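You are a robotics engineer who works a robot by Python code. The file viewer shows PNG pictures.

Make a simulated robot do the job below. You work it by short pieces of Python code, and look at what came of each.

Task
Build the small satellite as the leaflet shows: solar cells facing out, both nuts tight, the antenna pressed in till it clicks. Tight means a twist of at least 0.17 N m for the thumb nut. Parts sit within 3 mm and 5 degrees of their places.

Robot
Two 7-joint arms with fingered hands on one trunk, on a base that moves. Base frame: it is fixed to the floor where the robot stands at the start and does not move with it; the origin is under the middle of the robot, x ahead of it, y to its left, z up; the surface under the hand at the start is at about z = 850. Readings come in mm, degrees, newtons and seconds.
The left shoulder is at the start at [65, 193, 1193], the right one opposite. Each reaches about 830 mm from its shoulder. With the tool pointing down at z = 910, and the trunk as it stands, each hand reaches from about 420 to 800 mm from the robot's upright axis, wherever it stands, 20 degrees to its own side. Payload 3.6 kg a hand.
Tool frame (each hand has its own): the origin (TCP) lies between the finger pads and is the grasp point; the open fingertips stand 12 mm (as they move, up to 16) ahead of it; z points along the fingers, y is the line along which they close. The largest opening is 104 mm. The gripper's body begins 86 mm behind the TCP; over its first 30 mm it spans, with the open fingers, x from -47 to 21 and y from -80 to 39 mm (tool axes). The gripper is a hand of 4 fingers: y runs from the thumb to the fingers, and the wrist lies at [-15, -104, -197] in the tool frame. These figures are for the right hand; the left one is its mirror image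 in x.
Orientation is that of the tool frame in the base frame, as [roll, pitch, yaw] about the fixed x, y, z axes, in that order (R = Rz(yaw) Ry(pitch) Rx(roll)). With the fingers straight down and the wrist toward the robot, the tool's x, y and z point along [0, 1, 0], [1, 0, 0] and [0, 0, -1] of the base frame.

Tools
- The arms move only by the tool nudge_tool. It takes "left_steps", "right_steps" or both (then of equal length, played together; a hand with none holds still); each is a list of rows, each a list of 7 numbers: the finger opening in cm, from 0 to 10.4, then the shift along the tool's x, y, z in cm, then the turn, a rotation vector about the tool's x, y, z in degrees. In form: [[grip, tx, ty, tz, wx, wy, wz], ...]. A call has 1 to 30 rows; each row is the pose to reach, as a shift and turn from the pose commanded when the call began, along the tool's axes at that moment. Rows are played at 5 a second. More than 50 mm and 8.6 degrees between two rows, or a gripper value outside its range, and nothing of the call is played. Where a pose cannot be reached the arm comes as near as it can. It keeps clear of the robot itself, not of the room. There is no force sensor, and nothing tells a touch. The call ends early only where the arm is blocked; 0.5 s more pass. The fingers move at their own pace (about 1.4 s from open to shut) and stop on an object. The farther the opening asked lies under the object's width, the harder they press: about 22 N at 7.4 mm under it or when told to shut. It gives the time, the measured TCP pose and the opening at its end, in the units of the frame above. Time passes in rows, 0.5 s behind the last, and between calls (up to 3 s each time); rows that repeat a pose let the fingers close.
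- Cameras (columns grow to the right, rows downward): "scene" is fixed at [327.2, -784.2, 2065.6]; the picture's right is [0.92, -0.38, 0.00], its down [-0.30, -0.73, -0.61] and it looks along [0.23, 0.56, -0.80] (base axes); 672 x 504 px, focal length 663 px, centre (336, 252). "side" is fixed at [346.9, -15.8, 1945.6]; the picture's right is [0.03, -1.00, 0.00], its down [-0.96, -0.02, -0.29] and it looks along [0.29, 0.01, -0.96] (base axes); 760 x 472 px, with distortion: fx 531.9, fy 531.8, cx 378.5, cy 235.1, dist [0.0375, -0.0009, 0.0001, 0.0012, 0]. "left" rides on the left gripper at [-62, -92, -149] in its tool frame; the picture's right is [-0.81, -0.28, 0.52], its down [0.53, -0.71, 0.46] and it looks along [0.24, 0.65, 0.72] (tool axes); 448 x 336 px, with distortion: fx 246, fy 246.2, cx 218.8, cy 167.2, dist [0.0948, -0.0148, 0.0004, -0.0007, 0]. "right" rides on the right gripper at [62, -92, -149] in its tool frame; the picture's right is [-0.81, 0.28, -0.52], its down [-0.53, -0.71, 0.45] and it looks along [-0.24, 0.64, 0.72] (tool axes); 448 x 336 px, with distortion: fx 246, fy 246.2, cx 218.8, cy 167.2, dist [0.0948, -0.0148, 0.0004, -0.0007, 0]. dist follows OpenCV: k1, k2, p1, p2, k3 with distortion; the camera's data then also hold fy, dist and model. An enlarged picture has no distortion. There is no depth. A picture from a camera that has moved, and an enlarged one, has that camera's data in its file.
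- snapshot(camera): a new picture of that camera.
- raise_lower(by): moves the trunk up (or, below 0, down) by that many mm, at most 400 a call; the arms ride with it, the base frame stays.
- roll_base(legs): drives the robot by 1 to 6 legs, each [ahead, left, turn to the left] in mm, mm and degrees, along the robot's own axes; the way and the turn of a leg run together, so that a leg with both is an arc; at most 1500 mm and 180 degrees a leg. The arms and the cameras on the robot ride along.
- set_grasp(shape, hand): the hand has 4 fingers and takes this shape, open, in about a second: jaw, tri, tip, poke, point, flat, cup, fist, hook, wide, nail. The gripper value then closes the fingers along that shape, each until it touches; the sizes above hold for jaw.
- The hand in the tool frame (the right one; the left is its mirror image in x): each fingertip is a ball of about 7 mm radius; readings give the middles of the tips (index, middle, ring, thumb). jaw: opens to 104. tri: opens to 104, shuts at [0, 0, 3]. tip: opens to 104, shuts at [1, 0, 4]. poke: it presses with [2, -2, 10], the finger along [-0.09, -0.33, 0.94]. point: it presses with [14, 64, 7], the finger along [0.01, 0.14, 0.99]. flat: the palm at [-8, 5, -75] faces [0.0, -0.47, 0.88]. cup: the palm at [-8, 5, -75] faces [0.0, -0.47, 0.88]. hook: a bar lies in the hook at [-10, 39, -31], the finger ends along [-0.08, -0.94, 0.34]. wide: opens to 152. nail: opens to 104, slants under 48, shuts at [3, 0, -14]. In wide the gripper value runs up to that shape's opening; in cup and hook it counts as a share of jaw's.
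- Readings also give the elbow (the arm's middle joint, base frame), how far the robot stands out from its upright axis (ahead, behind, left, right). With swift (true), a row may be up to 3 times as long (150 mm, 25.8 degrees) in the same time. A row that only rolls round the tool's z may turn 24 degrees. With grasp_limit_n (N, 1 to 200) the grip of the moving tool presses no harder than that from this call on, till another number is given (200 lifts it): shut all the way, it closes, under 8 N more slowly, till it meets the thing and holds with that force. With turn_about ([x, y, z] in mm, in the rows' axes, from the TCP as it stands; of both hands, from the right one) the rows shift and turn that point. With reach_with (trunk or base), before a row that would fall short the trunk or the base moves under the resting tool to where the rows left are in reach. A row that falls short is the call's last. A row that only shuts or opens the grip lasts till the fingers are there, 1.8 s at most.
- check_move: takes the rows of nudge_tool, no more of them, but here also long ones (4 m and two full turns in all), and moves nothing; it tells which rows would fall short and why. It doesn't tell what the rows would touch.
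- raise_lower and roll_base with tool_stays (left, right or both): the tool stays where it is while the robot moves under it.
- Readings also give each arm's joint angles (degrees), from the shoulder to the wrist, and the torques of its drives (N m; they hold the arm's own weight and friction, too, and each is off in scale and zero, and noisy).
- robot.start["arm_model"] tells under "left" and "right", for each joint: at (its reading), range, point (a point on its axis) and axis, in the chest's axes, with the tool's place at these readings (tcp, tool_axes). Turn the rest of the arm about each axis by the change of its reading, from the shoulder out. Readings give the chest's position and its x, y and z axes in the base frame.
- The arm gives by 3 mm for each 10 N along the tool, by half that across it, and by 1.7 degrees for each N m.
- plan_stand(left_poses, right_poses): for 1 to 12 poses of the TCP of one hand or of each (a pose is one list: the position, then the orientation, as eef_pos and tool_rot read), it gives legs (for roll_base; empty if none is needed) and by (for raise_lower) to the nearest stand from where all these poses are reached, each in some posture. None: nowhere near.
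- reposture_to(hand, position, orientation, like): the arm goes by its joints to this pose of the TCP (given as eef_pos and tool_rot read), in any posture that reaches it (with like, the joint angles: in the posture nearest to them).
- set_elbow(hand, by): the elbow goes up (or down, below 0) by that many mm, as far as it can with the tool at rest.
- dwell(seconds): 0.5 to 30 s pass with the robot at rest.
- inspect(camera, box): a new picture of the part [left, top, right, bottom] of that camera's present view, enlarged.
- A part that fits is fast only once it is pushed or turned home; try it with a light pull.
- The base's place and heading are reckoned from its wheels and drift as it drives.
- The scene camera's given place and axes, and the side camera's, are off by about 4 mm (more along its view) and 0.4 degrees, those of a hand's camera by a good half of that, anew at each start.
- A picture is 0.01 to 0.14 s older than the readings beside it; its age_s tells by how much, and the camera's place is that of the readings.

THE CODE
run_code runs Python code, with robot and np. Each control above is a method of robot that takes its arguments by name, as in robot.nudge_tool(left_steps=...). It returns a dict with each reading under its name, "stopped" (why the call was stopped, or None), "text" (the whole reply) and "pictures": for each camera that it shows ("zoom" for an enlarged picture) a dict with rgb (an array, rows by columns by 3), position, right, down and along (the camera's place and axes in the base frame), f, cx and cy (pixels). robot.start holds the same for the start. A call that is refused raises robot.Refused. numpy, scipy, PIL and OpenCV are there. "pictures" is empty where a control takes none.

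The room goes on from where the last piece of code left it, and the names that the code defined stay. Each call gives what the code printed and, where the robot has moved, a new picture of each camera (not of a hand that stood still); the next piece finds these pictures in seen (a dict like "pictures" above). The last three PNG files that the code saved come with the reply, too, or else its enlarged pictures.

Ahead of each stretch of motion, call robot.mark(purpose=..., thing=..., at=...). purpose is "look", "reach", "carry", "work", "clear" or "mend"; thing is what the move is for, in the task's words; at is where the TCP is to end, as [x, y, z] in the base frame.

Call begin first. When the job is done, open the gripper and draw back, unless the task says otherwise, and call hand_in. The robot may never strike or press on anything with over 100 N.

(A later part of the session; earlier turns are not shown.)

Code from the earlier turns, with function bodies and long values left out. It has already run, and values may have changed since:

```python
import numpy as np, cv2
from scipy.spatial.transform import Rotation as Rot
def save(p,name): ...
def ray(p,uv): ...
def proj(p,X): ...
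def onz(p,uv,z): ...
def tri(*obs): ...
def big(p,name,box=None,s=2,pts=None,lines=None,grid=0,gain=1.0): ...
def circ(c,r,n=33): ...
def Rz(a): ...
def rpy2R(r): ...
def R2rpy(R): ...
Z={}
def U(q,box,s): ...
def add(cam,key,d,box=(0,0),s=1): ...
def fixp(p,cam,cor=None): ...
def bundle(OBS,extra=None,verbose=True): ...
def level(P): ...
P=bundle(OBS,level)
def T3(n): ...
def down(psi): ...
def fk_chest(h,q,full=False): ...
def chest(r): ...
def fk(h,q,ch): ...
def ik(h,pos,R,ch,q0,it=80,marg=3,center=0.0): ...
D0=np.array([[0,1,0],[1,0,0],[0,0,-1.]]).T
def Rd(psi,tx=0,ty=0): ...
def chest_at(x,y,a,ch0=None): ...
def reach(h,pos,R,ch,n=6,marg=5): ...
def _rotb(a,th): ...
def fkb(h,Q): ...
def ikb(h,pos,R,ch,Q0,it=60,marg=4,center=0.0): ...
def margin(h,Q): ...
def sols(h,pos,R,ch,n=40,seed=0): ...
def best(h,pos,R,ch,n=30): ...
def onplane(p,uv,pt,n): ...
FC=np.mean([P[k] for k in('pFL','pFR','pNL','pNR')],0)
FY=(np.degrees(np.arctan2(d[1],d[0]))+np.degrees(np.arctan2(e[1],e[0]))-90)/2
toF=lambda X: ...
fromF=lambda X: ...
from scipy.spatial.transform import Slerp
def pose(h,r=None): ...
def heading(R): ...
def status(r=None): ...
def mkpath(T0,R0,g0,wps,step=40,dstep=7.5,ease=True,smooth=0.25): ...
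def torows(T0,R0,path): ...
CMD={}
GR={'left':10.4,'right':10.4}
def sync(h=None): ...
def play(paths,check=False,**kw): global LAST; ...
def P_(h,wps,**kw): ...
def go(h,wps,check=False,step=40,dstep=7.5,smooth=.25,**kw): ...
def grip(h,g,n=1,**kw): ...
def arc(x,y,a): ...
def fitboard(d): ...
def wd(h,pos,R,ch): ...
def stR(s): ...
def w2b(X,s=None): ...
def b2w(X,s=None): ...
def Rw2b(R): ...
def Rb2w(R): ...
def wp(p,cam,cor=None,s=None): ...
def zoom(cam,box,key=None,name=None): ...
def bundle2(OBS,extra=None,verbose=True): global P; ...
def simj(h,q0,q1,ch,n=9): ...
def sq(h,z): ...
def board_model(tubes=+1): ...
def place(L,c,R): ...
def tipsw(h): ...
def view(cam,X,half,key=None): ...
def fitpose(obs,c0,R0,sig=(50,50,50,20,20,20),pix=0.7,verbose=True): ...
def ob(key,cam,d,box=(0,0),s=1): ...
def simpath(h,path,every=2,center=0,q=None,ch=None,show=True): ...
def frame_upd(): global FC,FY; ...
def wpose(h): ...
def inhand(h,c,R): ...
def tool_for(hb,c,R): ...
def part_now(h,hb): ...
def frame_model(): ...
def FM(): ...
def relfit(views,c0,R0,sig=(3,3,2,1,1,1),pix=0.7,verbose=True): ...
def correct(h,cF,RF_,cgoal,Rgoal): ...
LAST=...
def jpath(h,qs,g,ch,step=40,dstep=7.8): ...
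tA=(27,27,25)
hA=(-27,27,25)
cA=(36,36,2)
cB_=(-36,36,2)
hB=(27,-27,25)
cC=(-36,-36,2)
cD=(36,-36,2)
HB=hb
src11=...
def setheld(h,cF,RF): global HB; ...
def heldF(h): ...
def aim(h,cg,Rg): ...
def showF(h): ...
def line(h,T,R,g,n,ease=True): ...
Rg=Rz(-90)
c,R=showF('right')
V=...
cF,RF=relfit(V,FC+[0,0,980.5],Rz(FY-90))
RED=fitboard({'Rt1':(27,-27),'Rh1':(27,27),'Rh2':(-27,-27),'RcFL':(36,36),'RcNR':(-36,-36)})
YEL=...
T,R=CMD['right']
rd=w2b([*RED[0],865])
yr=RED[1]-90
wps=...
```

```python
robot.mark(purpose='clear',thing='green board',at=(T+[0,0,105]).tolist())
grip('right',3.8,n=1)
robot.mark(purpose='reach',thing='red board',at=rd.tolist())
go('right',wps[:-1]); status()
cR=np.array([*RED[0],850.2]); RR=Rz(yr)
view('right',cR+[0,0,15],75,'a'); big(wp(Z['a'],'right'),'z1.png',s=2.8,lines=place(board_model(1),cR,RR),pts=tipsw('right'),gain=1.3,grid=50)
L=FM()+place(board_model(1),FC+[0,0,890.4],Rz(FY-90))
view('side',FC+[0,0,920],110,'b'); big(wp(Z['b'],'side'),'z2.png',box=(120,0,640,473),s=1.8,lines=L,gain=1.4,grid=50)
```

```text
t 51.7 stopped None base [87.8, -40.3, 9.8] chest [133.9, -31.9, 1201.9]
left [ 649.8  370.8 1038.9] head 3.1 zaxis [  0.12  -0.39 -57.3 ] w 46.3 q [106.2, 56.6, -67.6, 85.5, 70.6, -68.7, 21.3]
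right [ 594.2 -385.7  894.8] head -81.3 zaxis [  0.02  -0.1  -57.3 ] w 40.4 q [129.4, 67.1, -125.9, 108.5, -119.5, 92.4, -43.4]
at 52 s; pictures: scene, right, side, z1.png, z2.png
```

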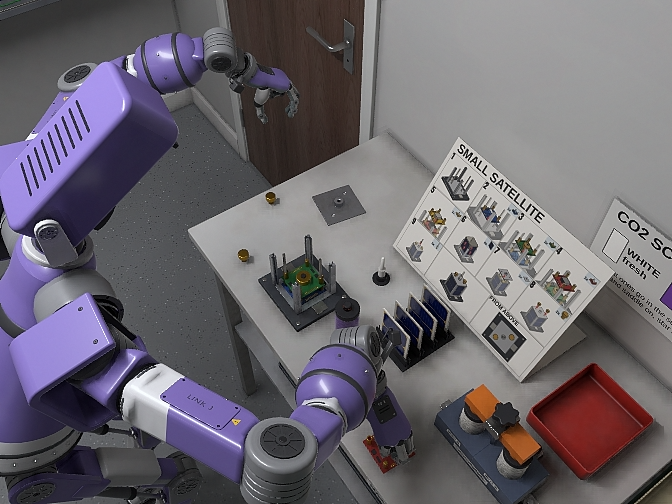

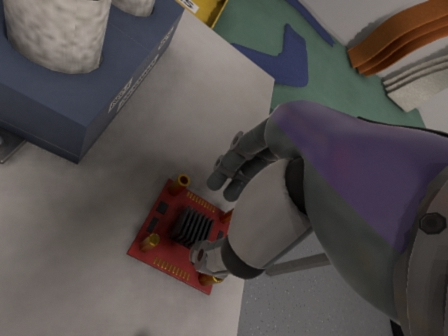

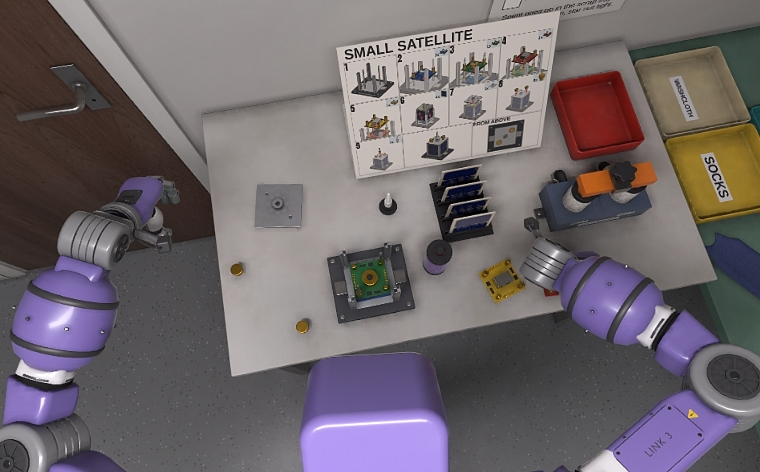

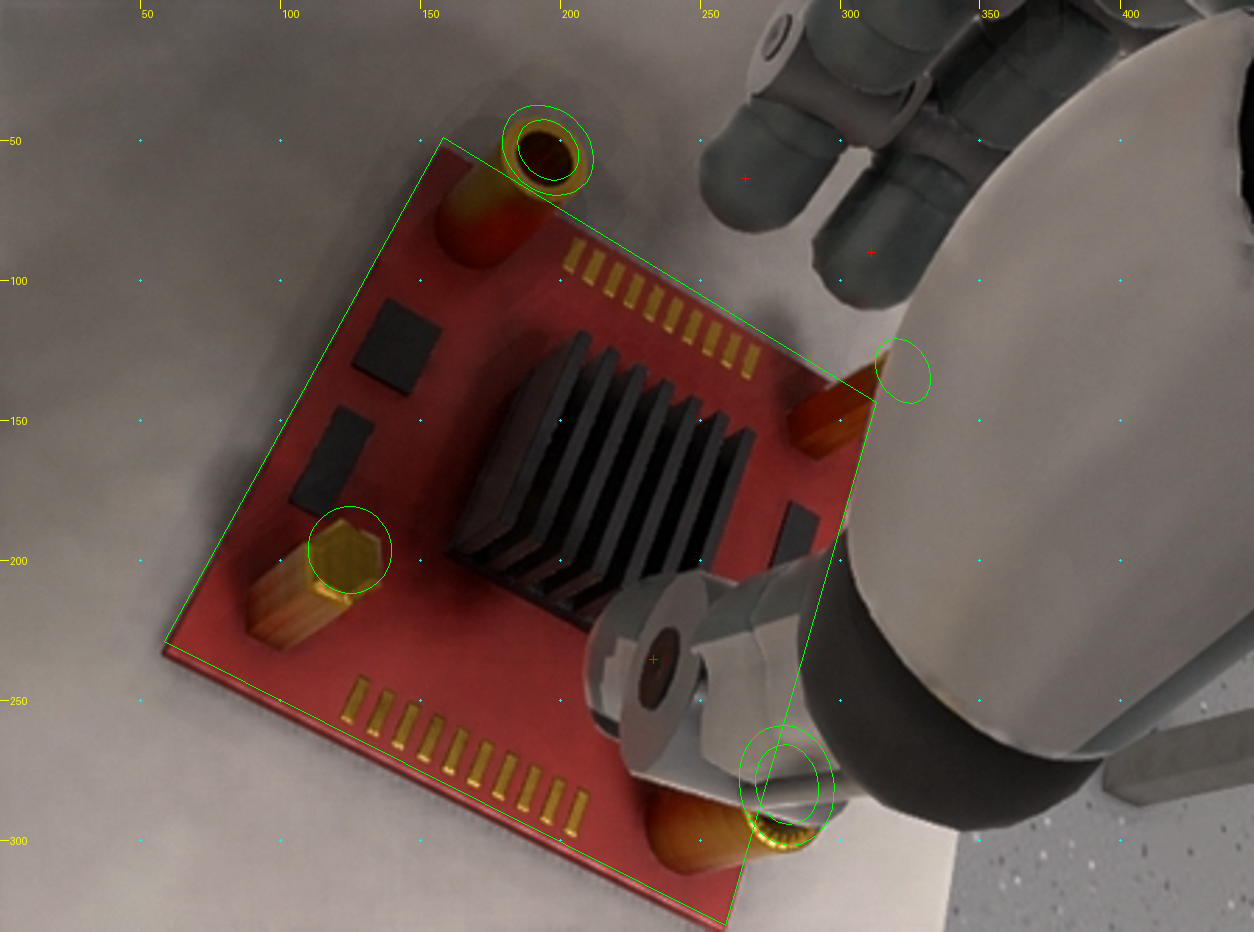

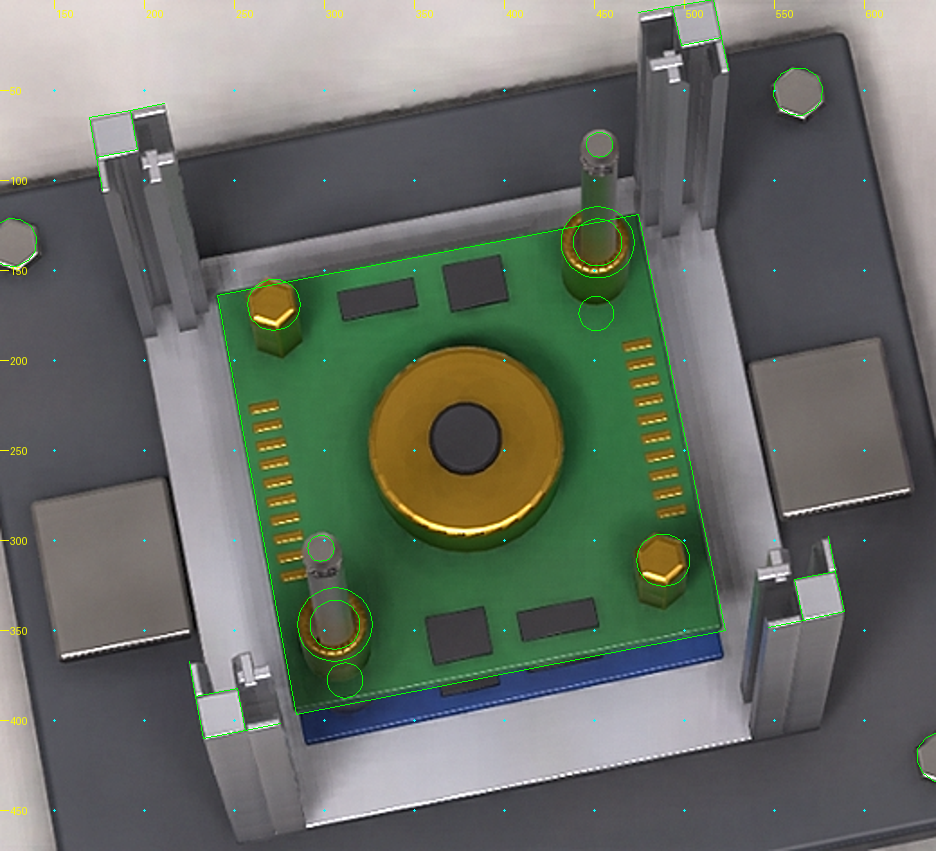

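```python
robot.mark(purpose='reach',thing='red board',at=rd.tolist())
rd2=rd+[0.5,0.5,-0.3]
go('right',[(rd2+[0,0,14],Rd(yr),4.2,14),(rd2,Rd(yr),4.2,10)])
grip('right',1.5,n=2,grasp_limit_n=12); status(); print(LAST['right_fingertips'])
view('right',cR+[0,0,12],68,'a'); big(wp(Z['a'],'right'),'z1.png',s=2.8,gain=1.4,grid=50)
view('scene',cR+[0,0,12],70,'c'); big(wp(Z['c'],'scene'),'z3.png',s=1.6,gain=1.5,grid=50,lines=place(board_model(1),cR,RR))
```

```text
t 54.3 stopped None base [87.8, -40.3, 9.8] chest [135.0, -30.6, 1199.0]
left [ 649.9  370.1 1038.2] head 3.1 zaxis [  0.22  -0.39 -57.3 ] w 46.3 q [106.7, 56.7, -67.4, 85.6, 70.7, -69.1, 21.3]
right [ 595.4 -384.4  866. ] head -81.3 zaxis [  0.11  -0.08 -57.3 ] w 21.6 q [123.7, 66.0, -123.7, 106.7, -121.7, 90.2, -41.6]
[[8.1, 17.7, 3.9], [-8.6, 18.3, 3.7], [-24.6, -7.4, -62.9], [-0.2, -18.0, 3.1]]
at 54 s; pictures: scene, right, side, z1.png, z3.png
```

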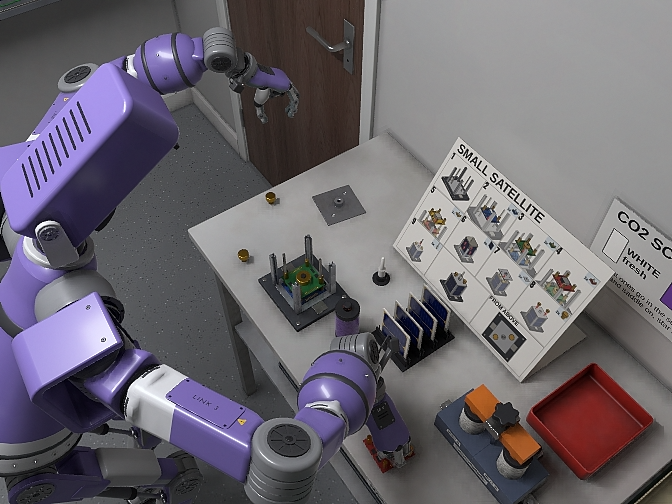

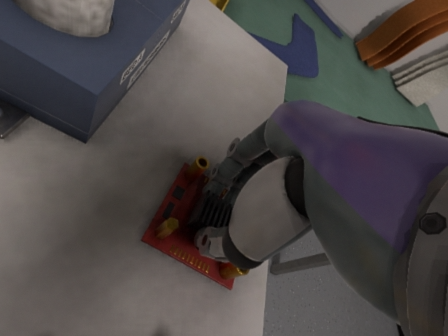

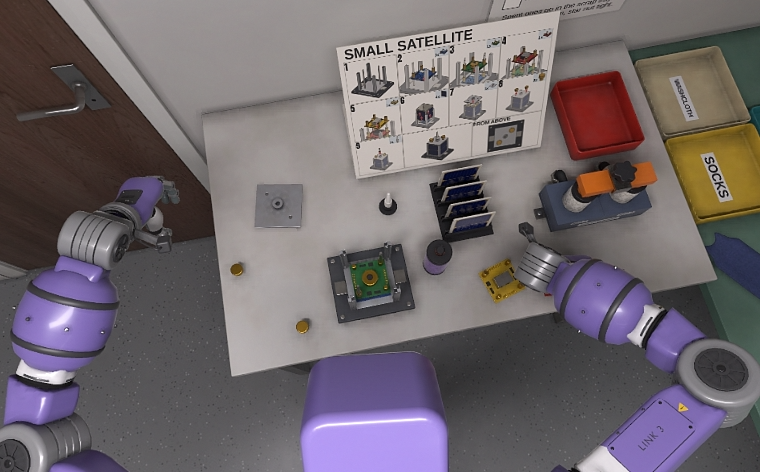

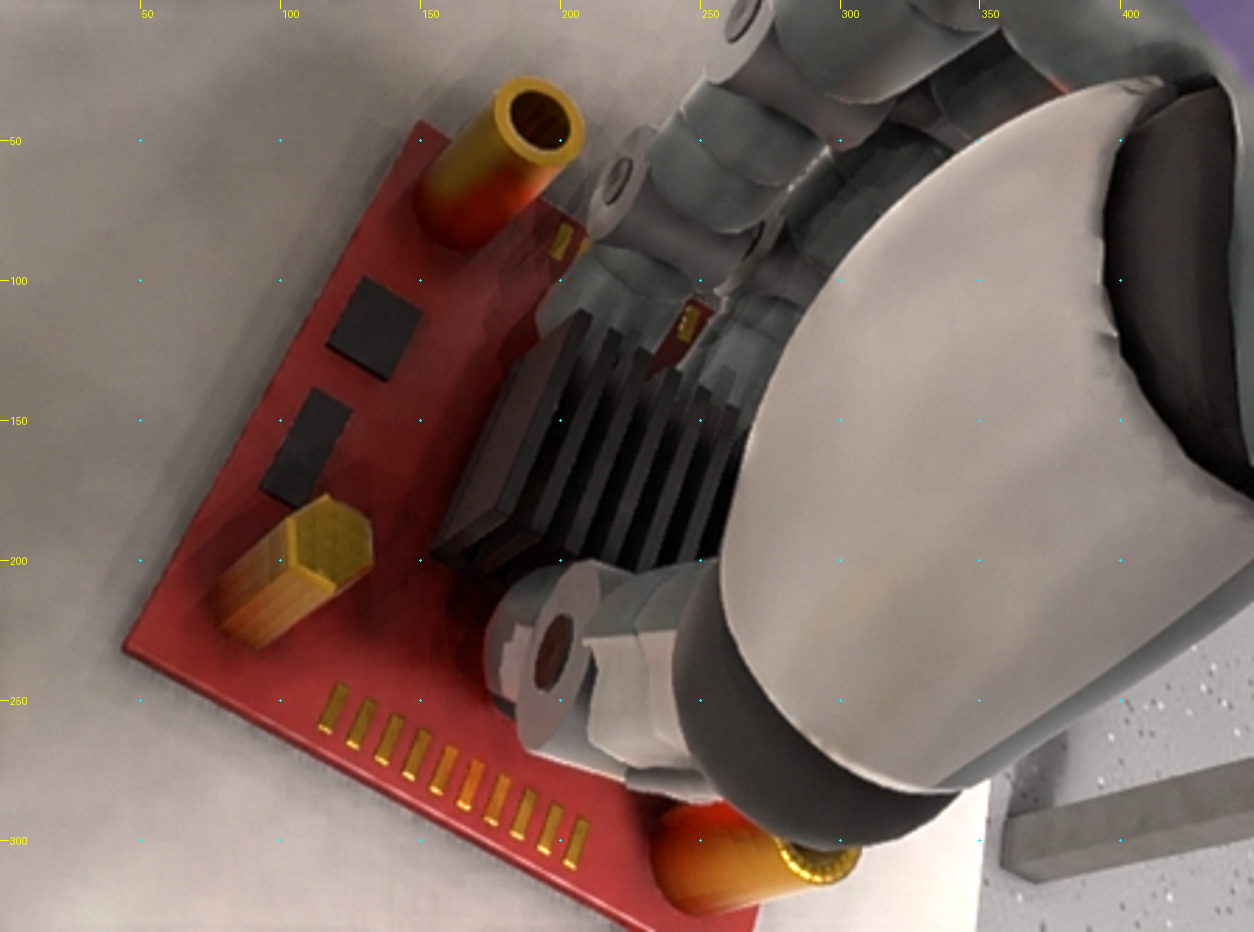

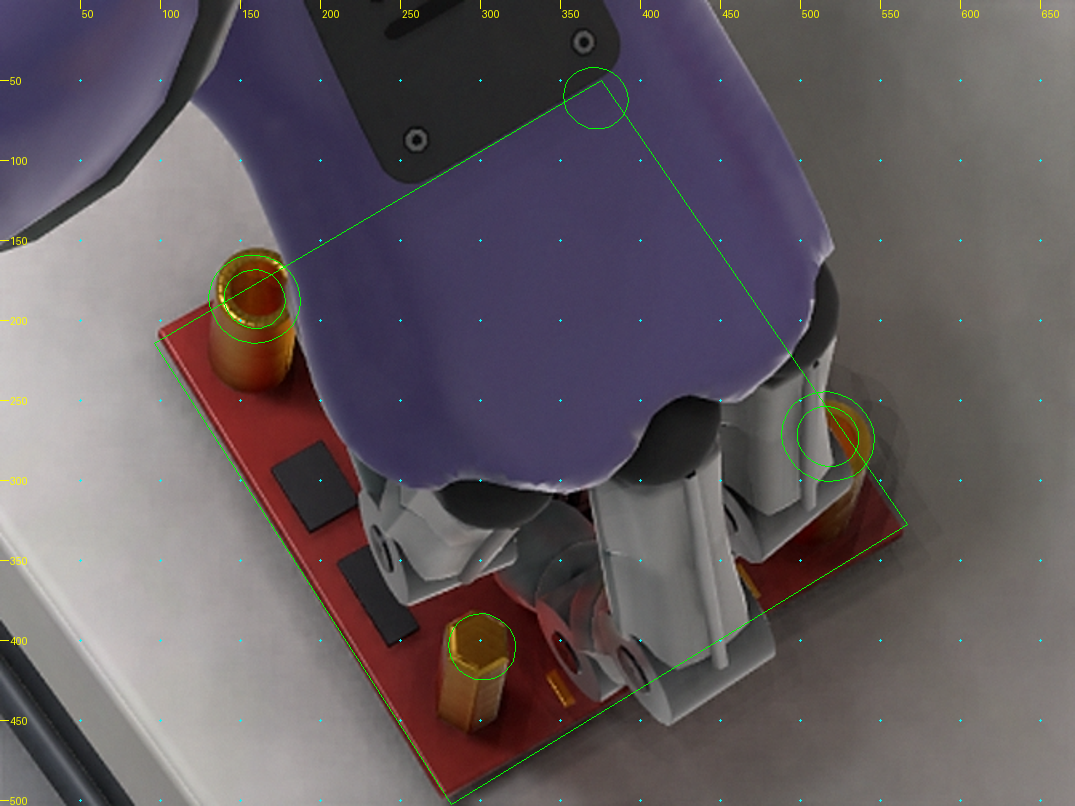

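```python
TG=(T+[0,0,65.5+30],R)   # command that held the green board centred at z=988
oR=ob('a','right',[(tA,(540,120)),(hA,(330,541)),(cA,(418,120)),(cB_,(123,648))],s=2.8)
Tw,Rw=wpose('right'); c,Rb=fitpose(oR,Tw+[0,0,-15],Rz(heading(Rw)),sig=(10,10,2,2,2,5)); HB=inhand('right',c,Rb); print(HB[0],R2rpy(D0@HB[1]))
Tt,Rt=tool_for(HB,FC+[0,0,988],Rz(FY-90)); Tt=Tt+[1.0,0.5,1]; print(Tt,TG[0])
T0,R0=CMD['right']
robot.mark(purpose='carry',thing='red board',at=Tt.tolist())
go('right',[(T0+[0,0,35],R0,1.5,22),(T0+[-8,70,135],R0,1.5),([580,-120,1035],Rd(-79),1.5),(Tt+[0,-12,20],Rt,1.5),(Tt,Rt,1.5,15)]); status()
def hoverpics():
    zoom('right',[30,150,250,336],'d'); big(wp(Z['d'],'right'),'z1.png',box=(40,0,420,333),s=3.5,gain=1.3,grid=50)
    view('scene',FC+[0,0,965],100,'c'); big(wp(Z['c'],'scene'),'z3.png',s=1.8,gain=1.4,grid=50)
hoverpics()
```

```text
fit [ 595.83 -384.74  849.13] rpy [ -1.5   -0.51 -82.71] res px [0.3 0.3 0.3 0.3] sd [0.16 0.48 0.72 0.38 0.49 0.2 ]
[ 0.61 -1.09 16.14] [-1.59 -0.42 -1.4 ]
[ 574.36    6.24 1006.36] [ 571.06    8.22 1006.23]
t 57.9 stopped None base [87.8, -40.3, 9.8] chest [134.4, -31.9, 1201.4]
left [ 650.   370.1 1038.2] head 3.1 zaxis [  0.22  -0.39 -57.3 ] w 46.3 q [106.5, 56.6, -67.5, 85.6, 70.6, -68.9, 21.3]
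right [ 572.6    6.5 1006.2] head -76.3 zaxis [  1.26   0.31 -57.29] w 21.8 q [138.4, 4.2, -116.1, 88.7, -78.5, 102.7, -18.1]
at 58 s; pictures: scene, right, side, z1.png, z3.png
```

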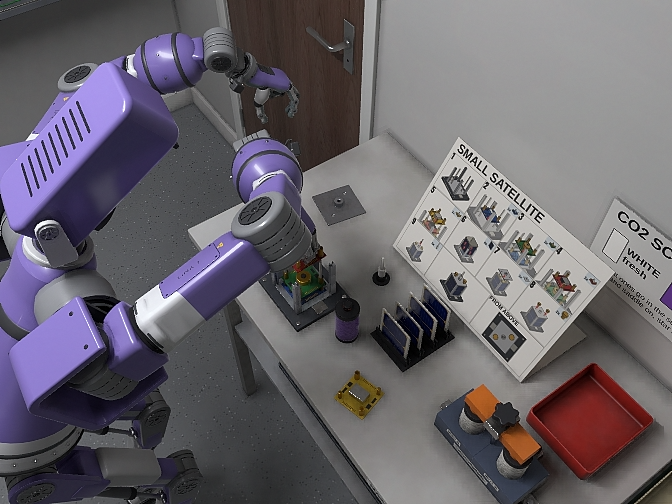

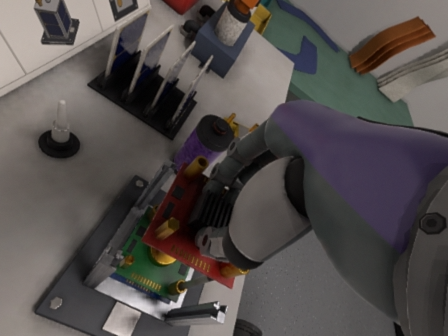

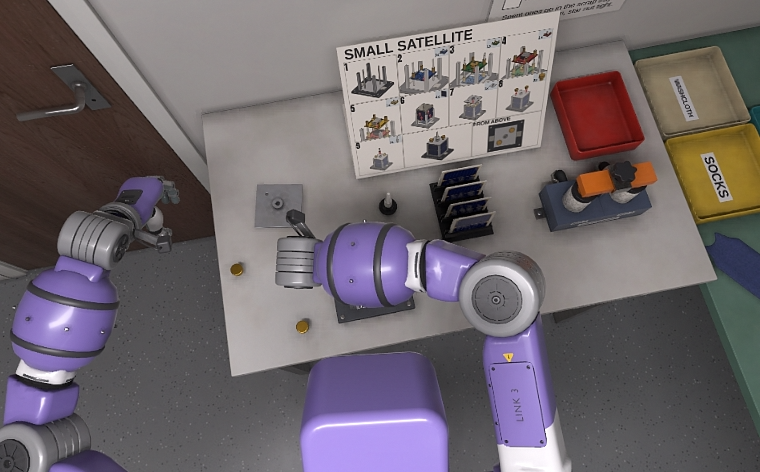

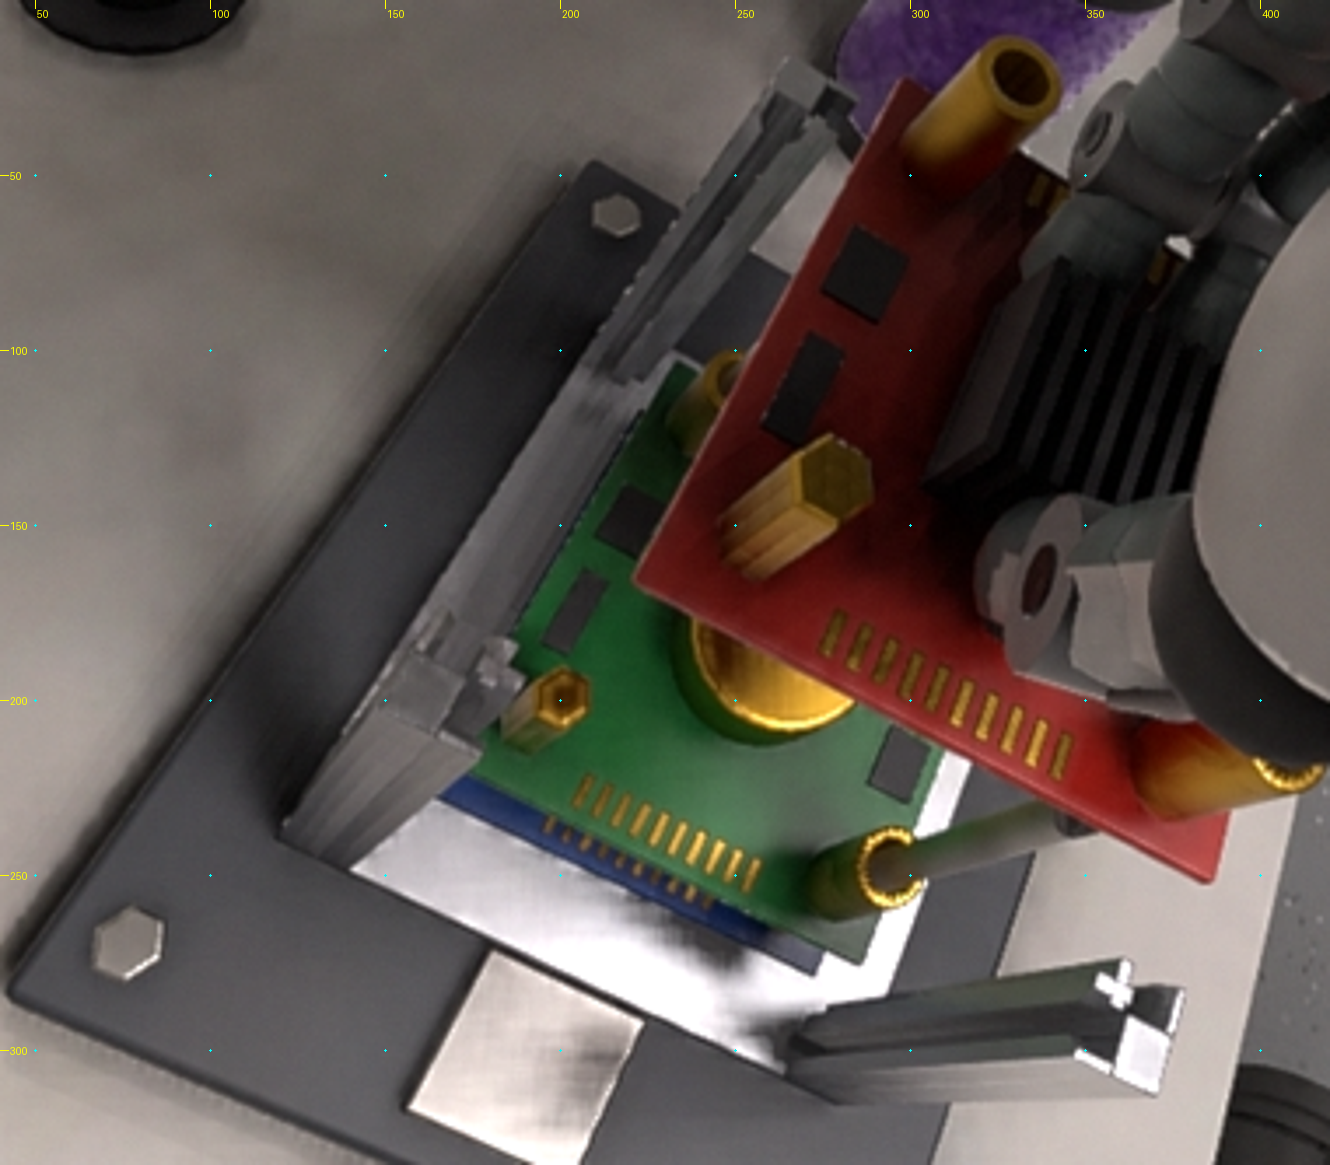

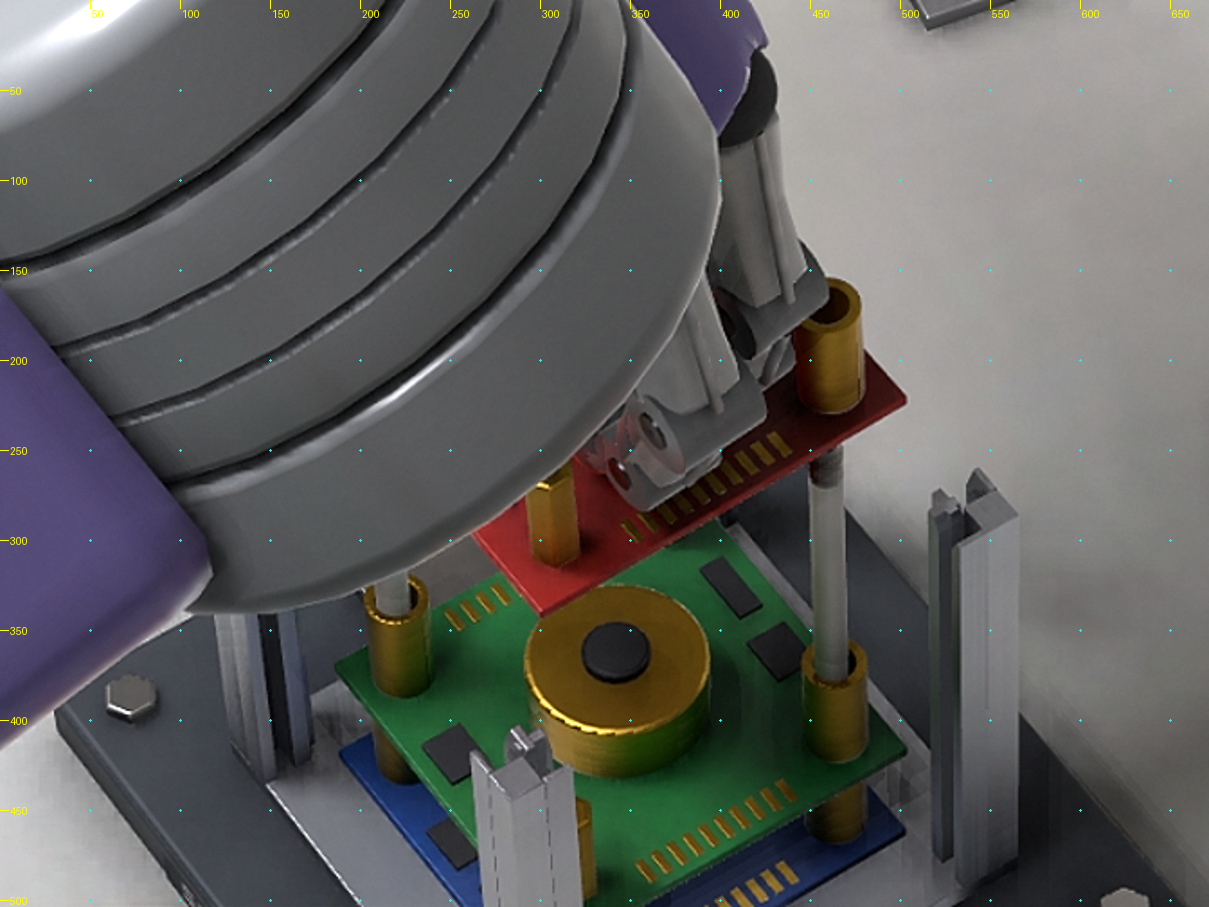

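```python
V=[('d','right',(40,0),3.5,[('bFR',(617,215)),('bFL',(128,943)),('pNL',(1143,1055)),('pFR',(801,85)),('pFL',(417,690)),((-50,50,965.4),(1158,1094))],[(tA,(1021,76)),(hA,(834,479)),(cA,(903,77)),(cB_,(636,577)),(cC,(1211,879))]),
('c','scene',(0,0),1.8,[('pFR',(988,510)),('pNR',(514,775)),('bNL',(130,694))],[(tA,(829,302)),(cA,(907,397)),(cD,(541,611))])]
c,R=part_now('right',HB)
cF,RF=relfit(V,c,R); Rg=Rz(-90)
def thread(h,cF,RF,Rg,g,zend,ztip=977.3,xy=(0,0)):
    T,R=correct(h,cF,RF,[xy[0],xy[1],0],Rg)
    zs=[cF[2]*.4+(ztip+3)*.6,ztip+3,ztip+1,ztip-1.5,ztip-5,ztip-11]
    zs=[z for z in zs if z>zend+2]; z=zs[-1]
    while z-zend>20: z-=15; zs.append(z)
    if z-zend>7: zs.append(zend+4)
    zs.append(zend)
    return [(T+[0,0,z],R,g) for z in zs]
if np.hypot(*cF[:2])<3.5:
    pth=thread('right',cF,RF,Rg,1.5,958); robot.mark(purpose='carry',thing='red board',at=(pth[-1][0]-[0,0,42]).tolist())
    play({'right':pth}); status()
    view('scene',FC+[0,0,945],100,'c'); big(wp(Z['c'],'scene'),'z3.png',s=1.6,gain=1.4,grid=50,lines=place(board_model(1),FC+[0,0,958],Rz(FY-90)))
```

```text
d right [0.4 0.1 0.3 0.8 2.  0.6 0.4 0.7 0.6 0.4 0.7]
  c scene [1.9 1.2 1.3 1.2 0.7 0.2]
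part in frame [  0.67  -1.43 989.73] rpy [  0.66  -0.32 -89.03] | shift vs prediction [ 1.32 -2.23  0.91  0.07 -0.96  1.28] sd [0.2  0.22 0.29 0.4  0.29 0.16]
t 59.7 stopped None base [87.8, -40.3, 9.7] chest [133.5, -30.9, 1201.8]
left [ 649.8  370.3 1039.4] head 3.1 zaxis [  0.22  -0.39 -57.3 ] w 46.3 q [106.5, 56.7, -67.5, 85.6, 70.6, -69.0, 21.3]
right [573.8   5.9 980.8] head -77.1 zaxis [  1.24   0.39 -57.29] w 23.7 q [136.1, 3.2, -118.1, 87.8, -79.3, 100.7, -16.6]
at 60 s; pictures: scene, right, side, z3.png
```

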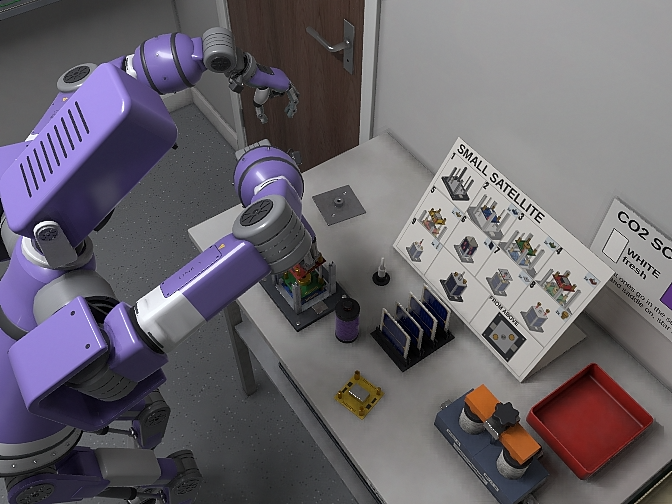

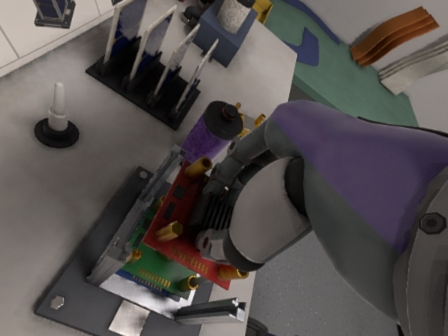

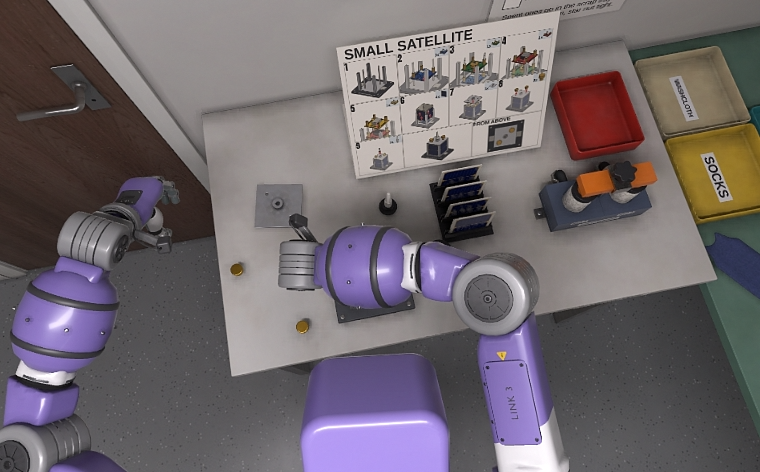

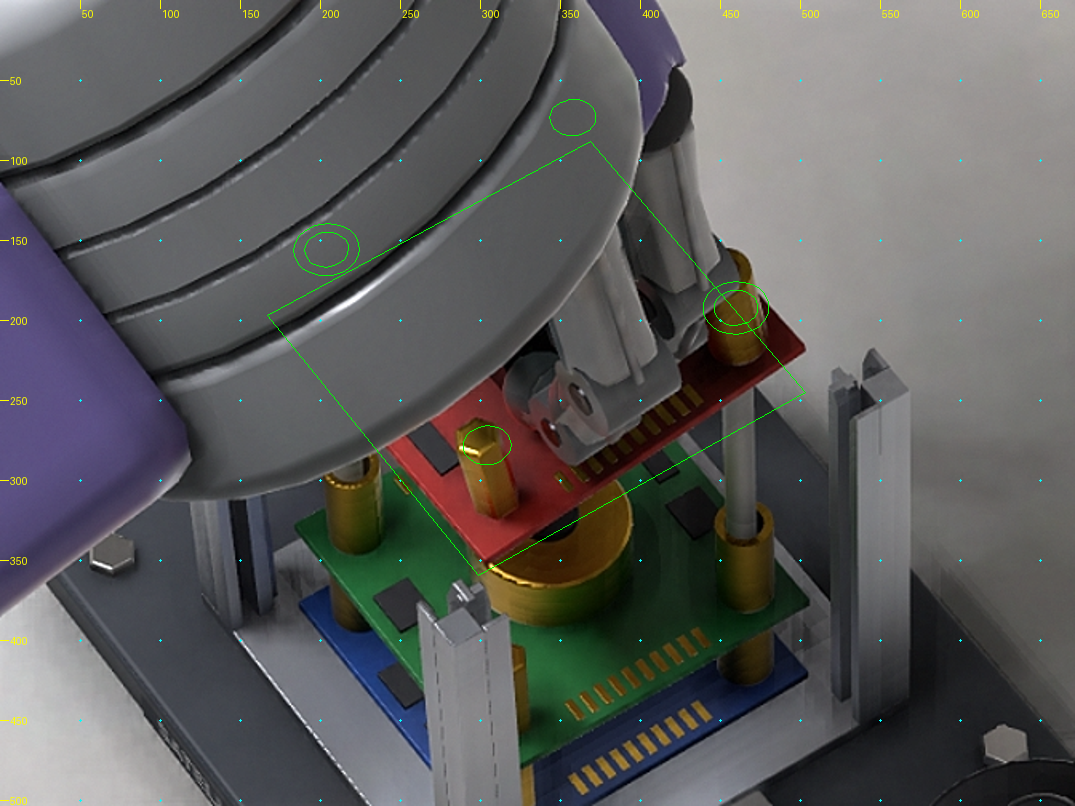

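```python
T,R=CMD['right']
robot.mark(purpose='mend',thing='red board',at=(T+[0,0,7]).tolist())
play({'right':[(T+[0,0,4],R,1.5),(T+[0,0,7],R,1.5)]}); status(); print(CMD['right'][0]-pose('right')[0],LAST['right_fingertips'])
hoverpics()
```

```text
t 60.4 stopped None base [87.8, -40.3, 9.8] chest [134.1, -31.1, 1198.6]
left [ 648.9  370.4 1038.9] head 3.1 zaxis [  0.22  -0.39 -57.3 ] w 46.3 q [106.6, 56.7, -67.4, 85.6, 70.7, -69.0, 21.3]
right [572.3   6.5 982.8] head -76.9 zaxis [  1.15   0.37 -57.29] w 22.7 q [136.3, 3.2, -117.8, 87.8, -79.0, 100.8, -16.8]
[ 1.65  0.83 -1.16] [[7.6, 16.5, 3.0], [-7.9, 17.8, 4.3], [-24.7, -4.3, -66.5], [-1.2, -19.2, 2.3]]
at 60 s; pictures: scene, side, z1.png, z3.png
```

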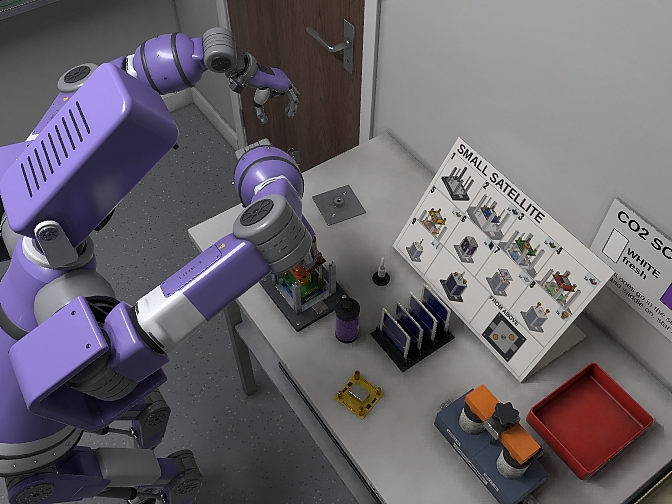

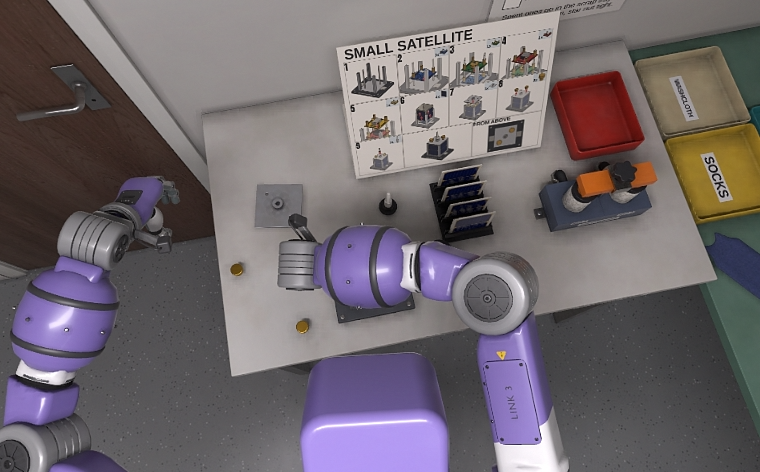

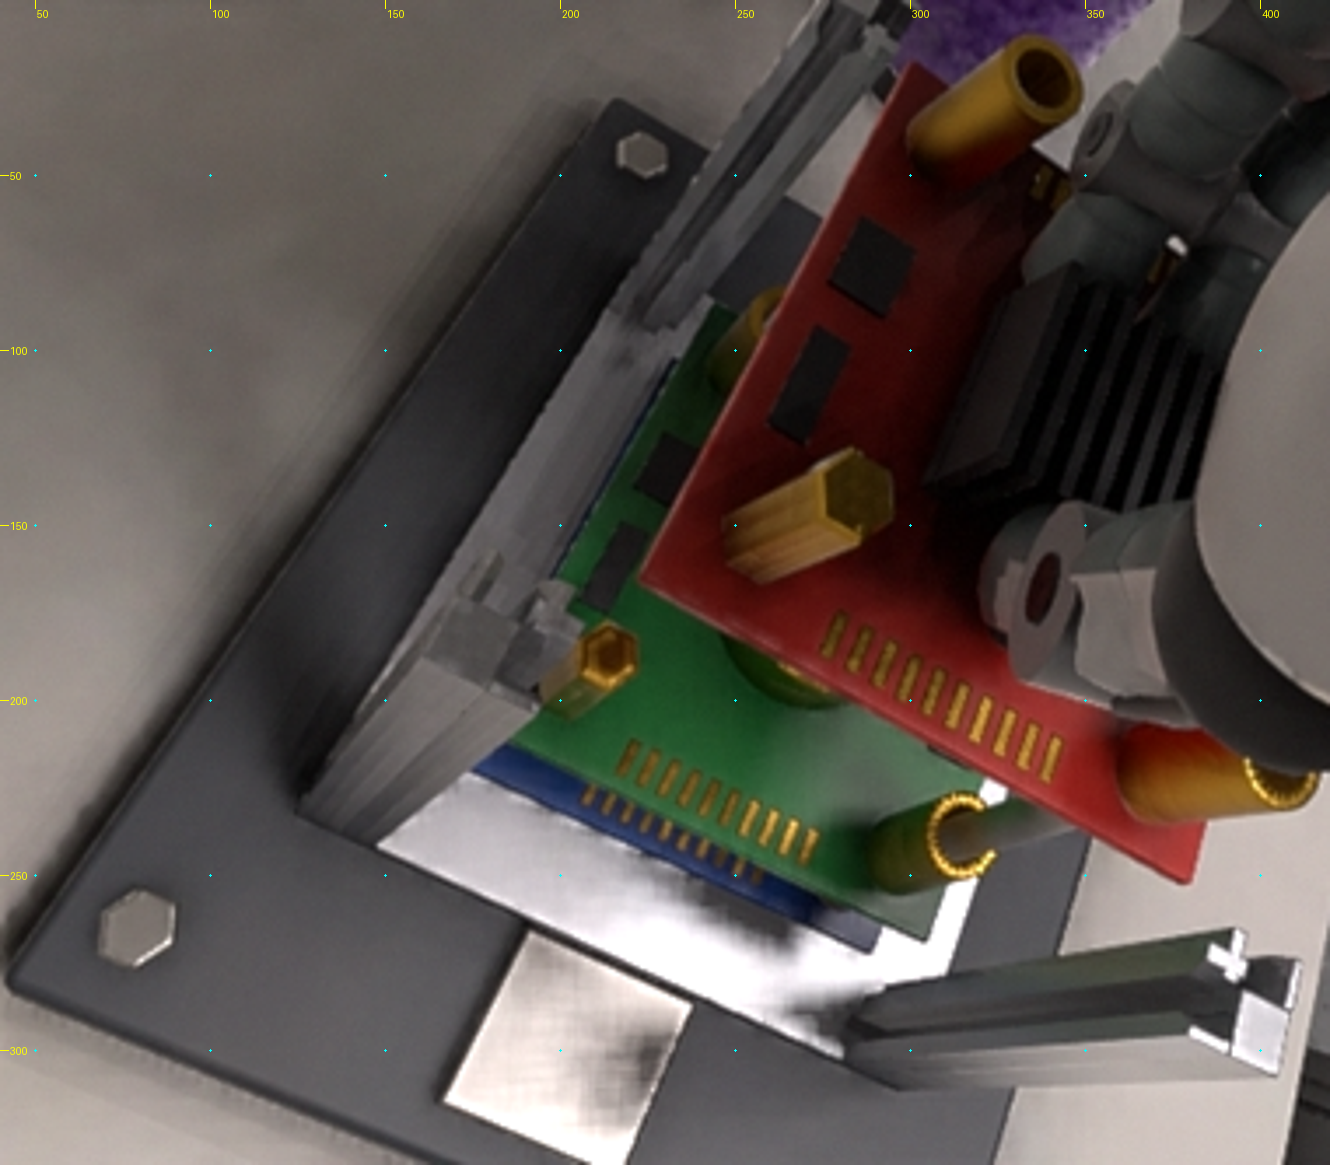

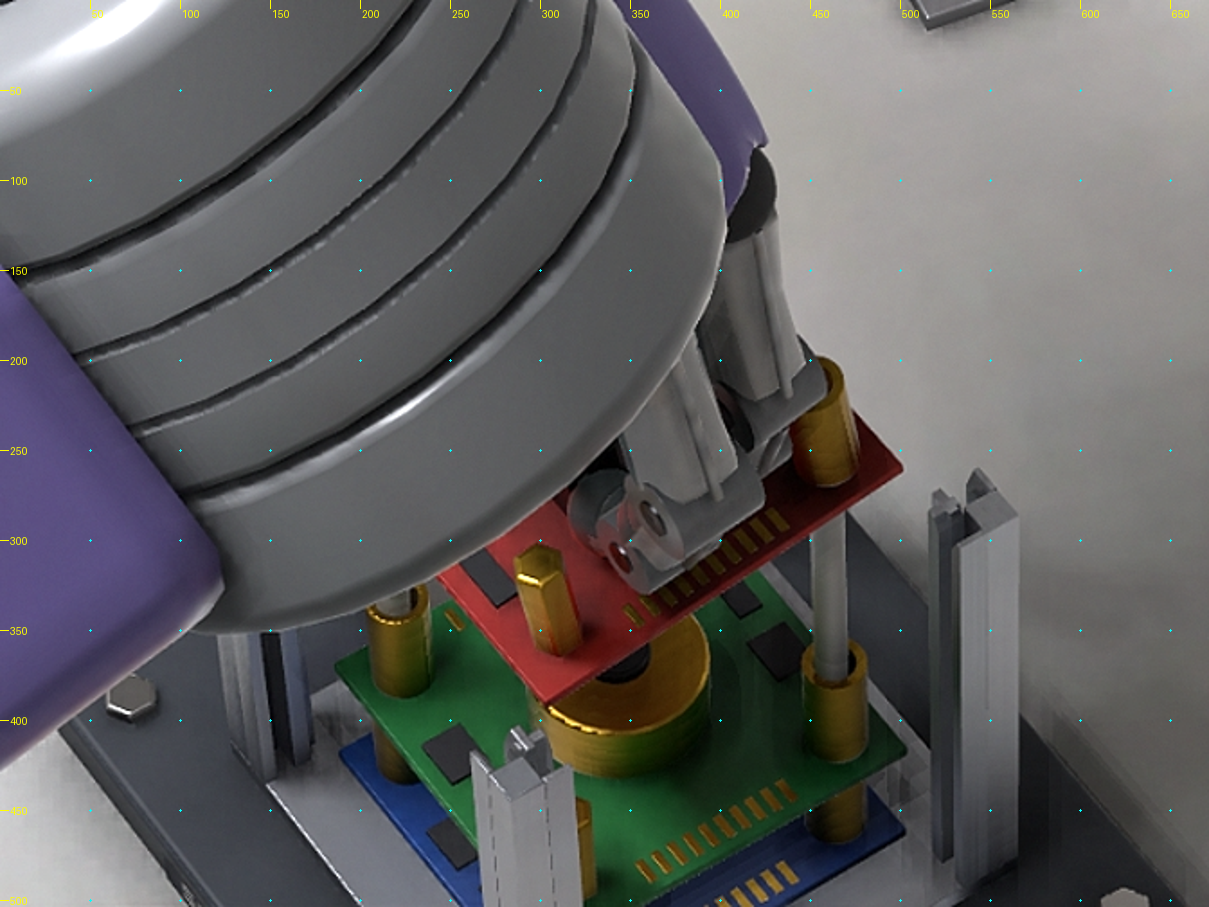

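```python
V=[('d','right',(40,0),3.5,[('bFR',(643,154)),('bFL',(137,927)),('pNL',(1260,1034)),('pFL',(473,643)),((-50,50,965.4),(1278,1075))],[(tA,(1042,79)),(hA,(857,492)),(cA,(911,62)),(cB_,(642,577)),(cC,(1189,881))]),
('c','scene',(0,0),1.8,[('pFR',(988,510)),('pNR',(514,775)),('bNL',(130,694))],[(hB,(539,563)),(cA,(903,467)),(cD,(547,702))])]
cF,RF=relfit(V,FC+[0,0,967],Rz(FY-90),sig=(3,3,5,10,10,5))
for m in [(27,27,0),(27,27,10),(-27,-27,0),(-27,-27,10)]: print(m,cF+RF@m)
print('z axis',RF[:,2]*57.3)
```

```text
d right [0.5 0.2 0.4 0.8 0.7 0.1 0.7 0.7 0.5 0.1]
  c scene [1.6 1.1 1.3 0.8 0.8 1.4]
part in frame [  1.09  -0.35 965.51] rpy [  6.53  -1.23 -89.24] | shift vs prediction [ 1.09 -0.35 -1.49 -1.18 -6.54  0.83] sd [0.18 0.23 0.29 0.41 0.28 0.16]
(27, 27, 0) [ 28.27 -26.92 969.16]
(27, 27, 10) [ 27.13 -26.72 979.09]
(-27, -27, 0) [-26.09  26.22 961.86]
(-27, -27, 10) [-27.23  26.42 971.79]
z axis [-6.54  1.13 56.91]
at 60 s; pictures: none, as the robot has not moved
```

```python
T1,R1=correct('right',cF,RF,[0,0,966.5],Rg)
robot.mark(purpose='mend',thing='red board',at=(T1-[0,0,14]).tolist())
play({'right':line('right',T1,R1,1.5,3)+[(T1-[0,0,z],R1,1.5) for z in (1,4,8,12)]}); status(); print(CMD['right'][0]-pose('right')[0])
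hoverpics()
```

```text
t 62.0 stopped None base [87.8, -40.3, 9.8] chest [134.4, -31.0, 1198.6]
left [ 649.3  370.5 1038.9] head 3.1 zaxis [  0.22  -0.39 -57.3 ] w 46.3 q [106.6, 56.7, -67.4, 85.6, 70.7, -69.0, 21.3]
right [573.7   8.  969.2] head -77.6 zaxis [ -5.67   0.68 -57.01] w 22.7 q [133.1, 3.1, -117.3, 81.9, -76.6, 102.1, -23.4]
[ 0.84 -0.48  1.48]
at 62 s; pictures: scene, right, side, z1.png, z3.png
```

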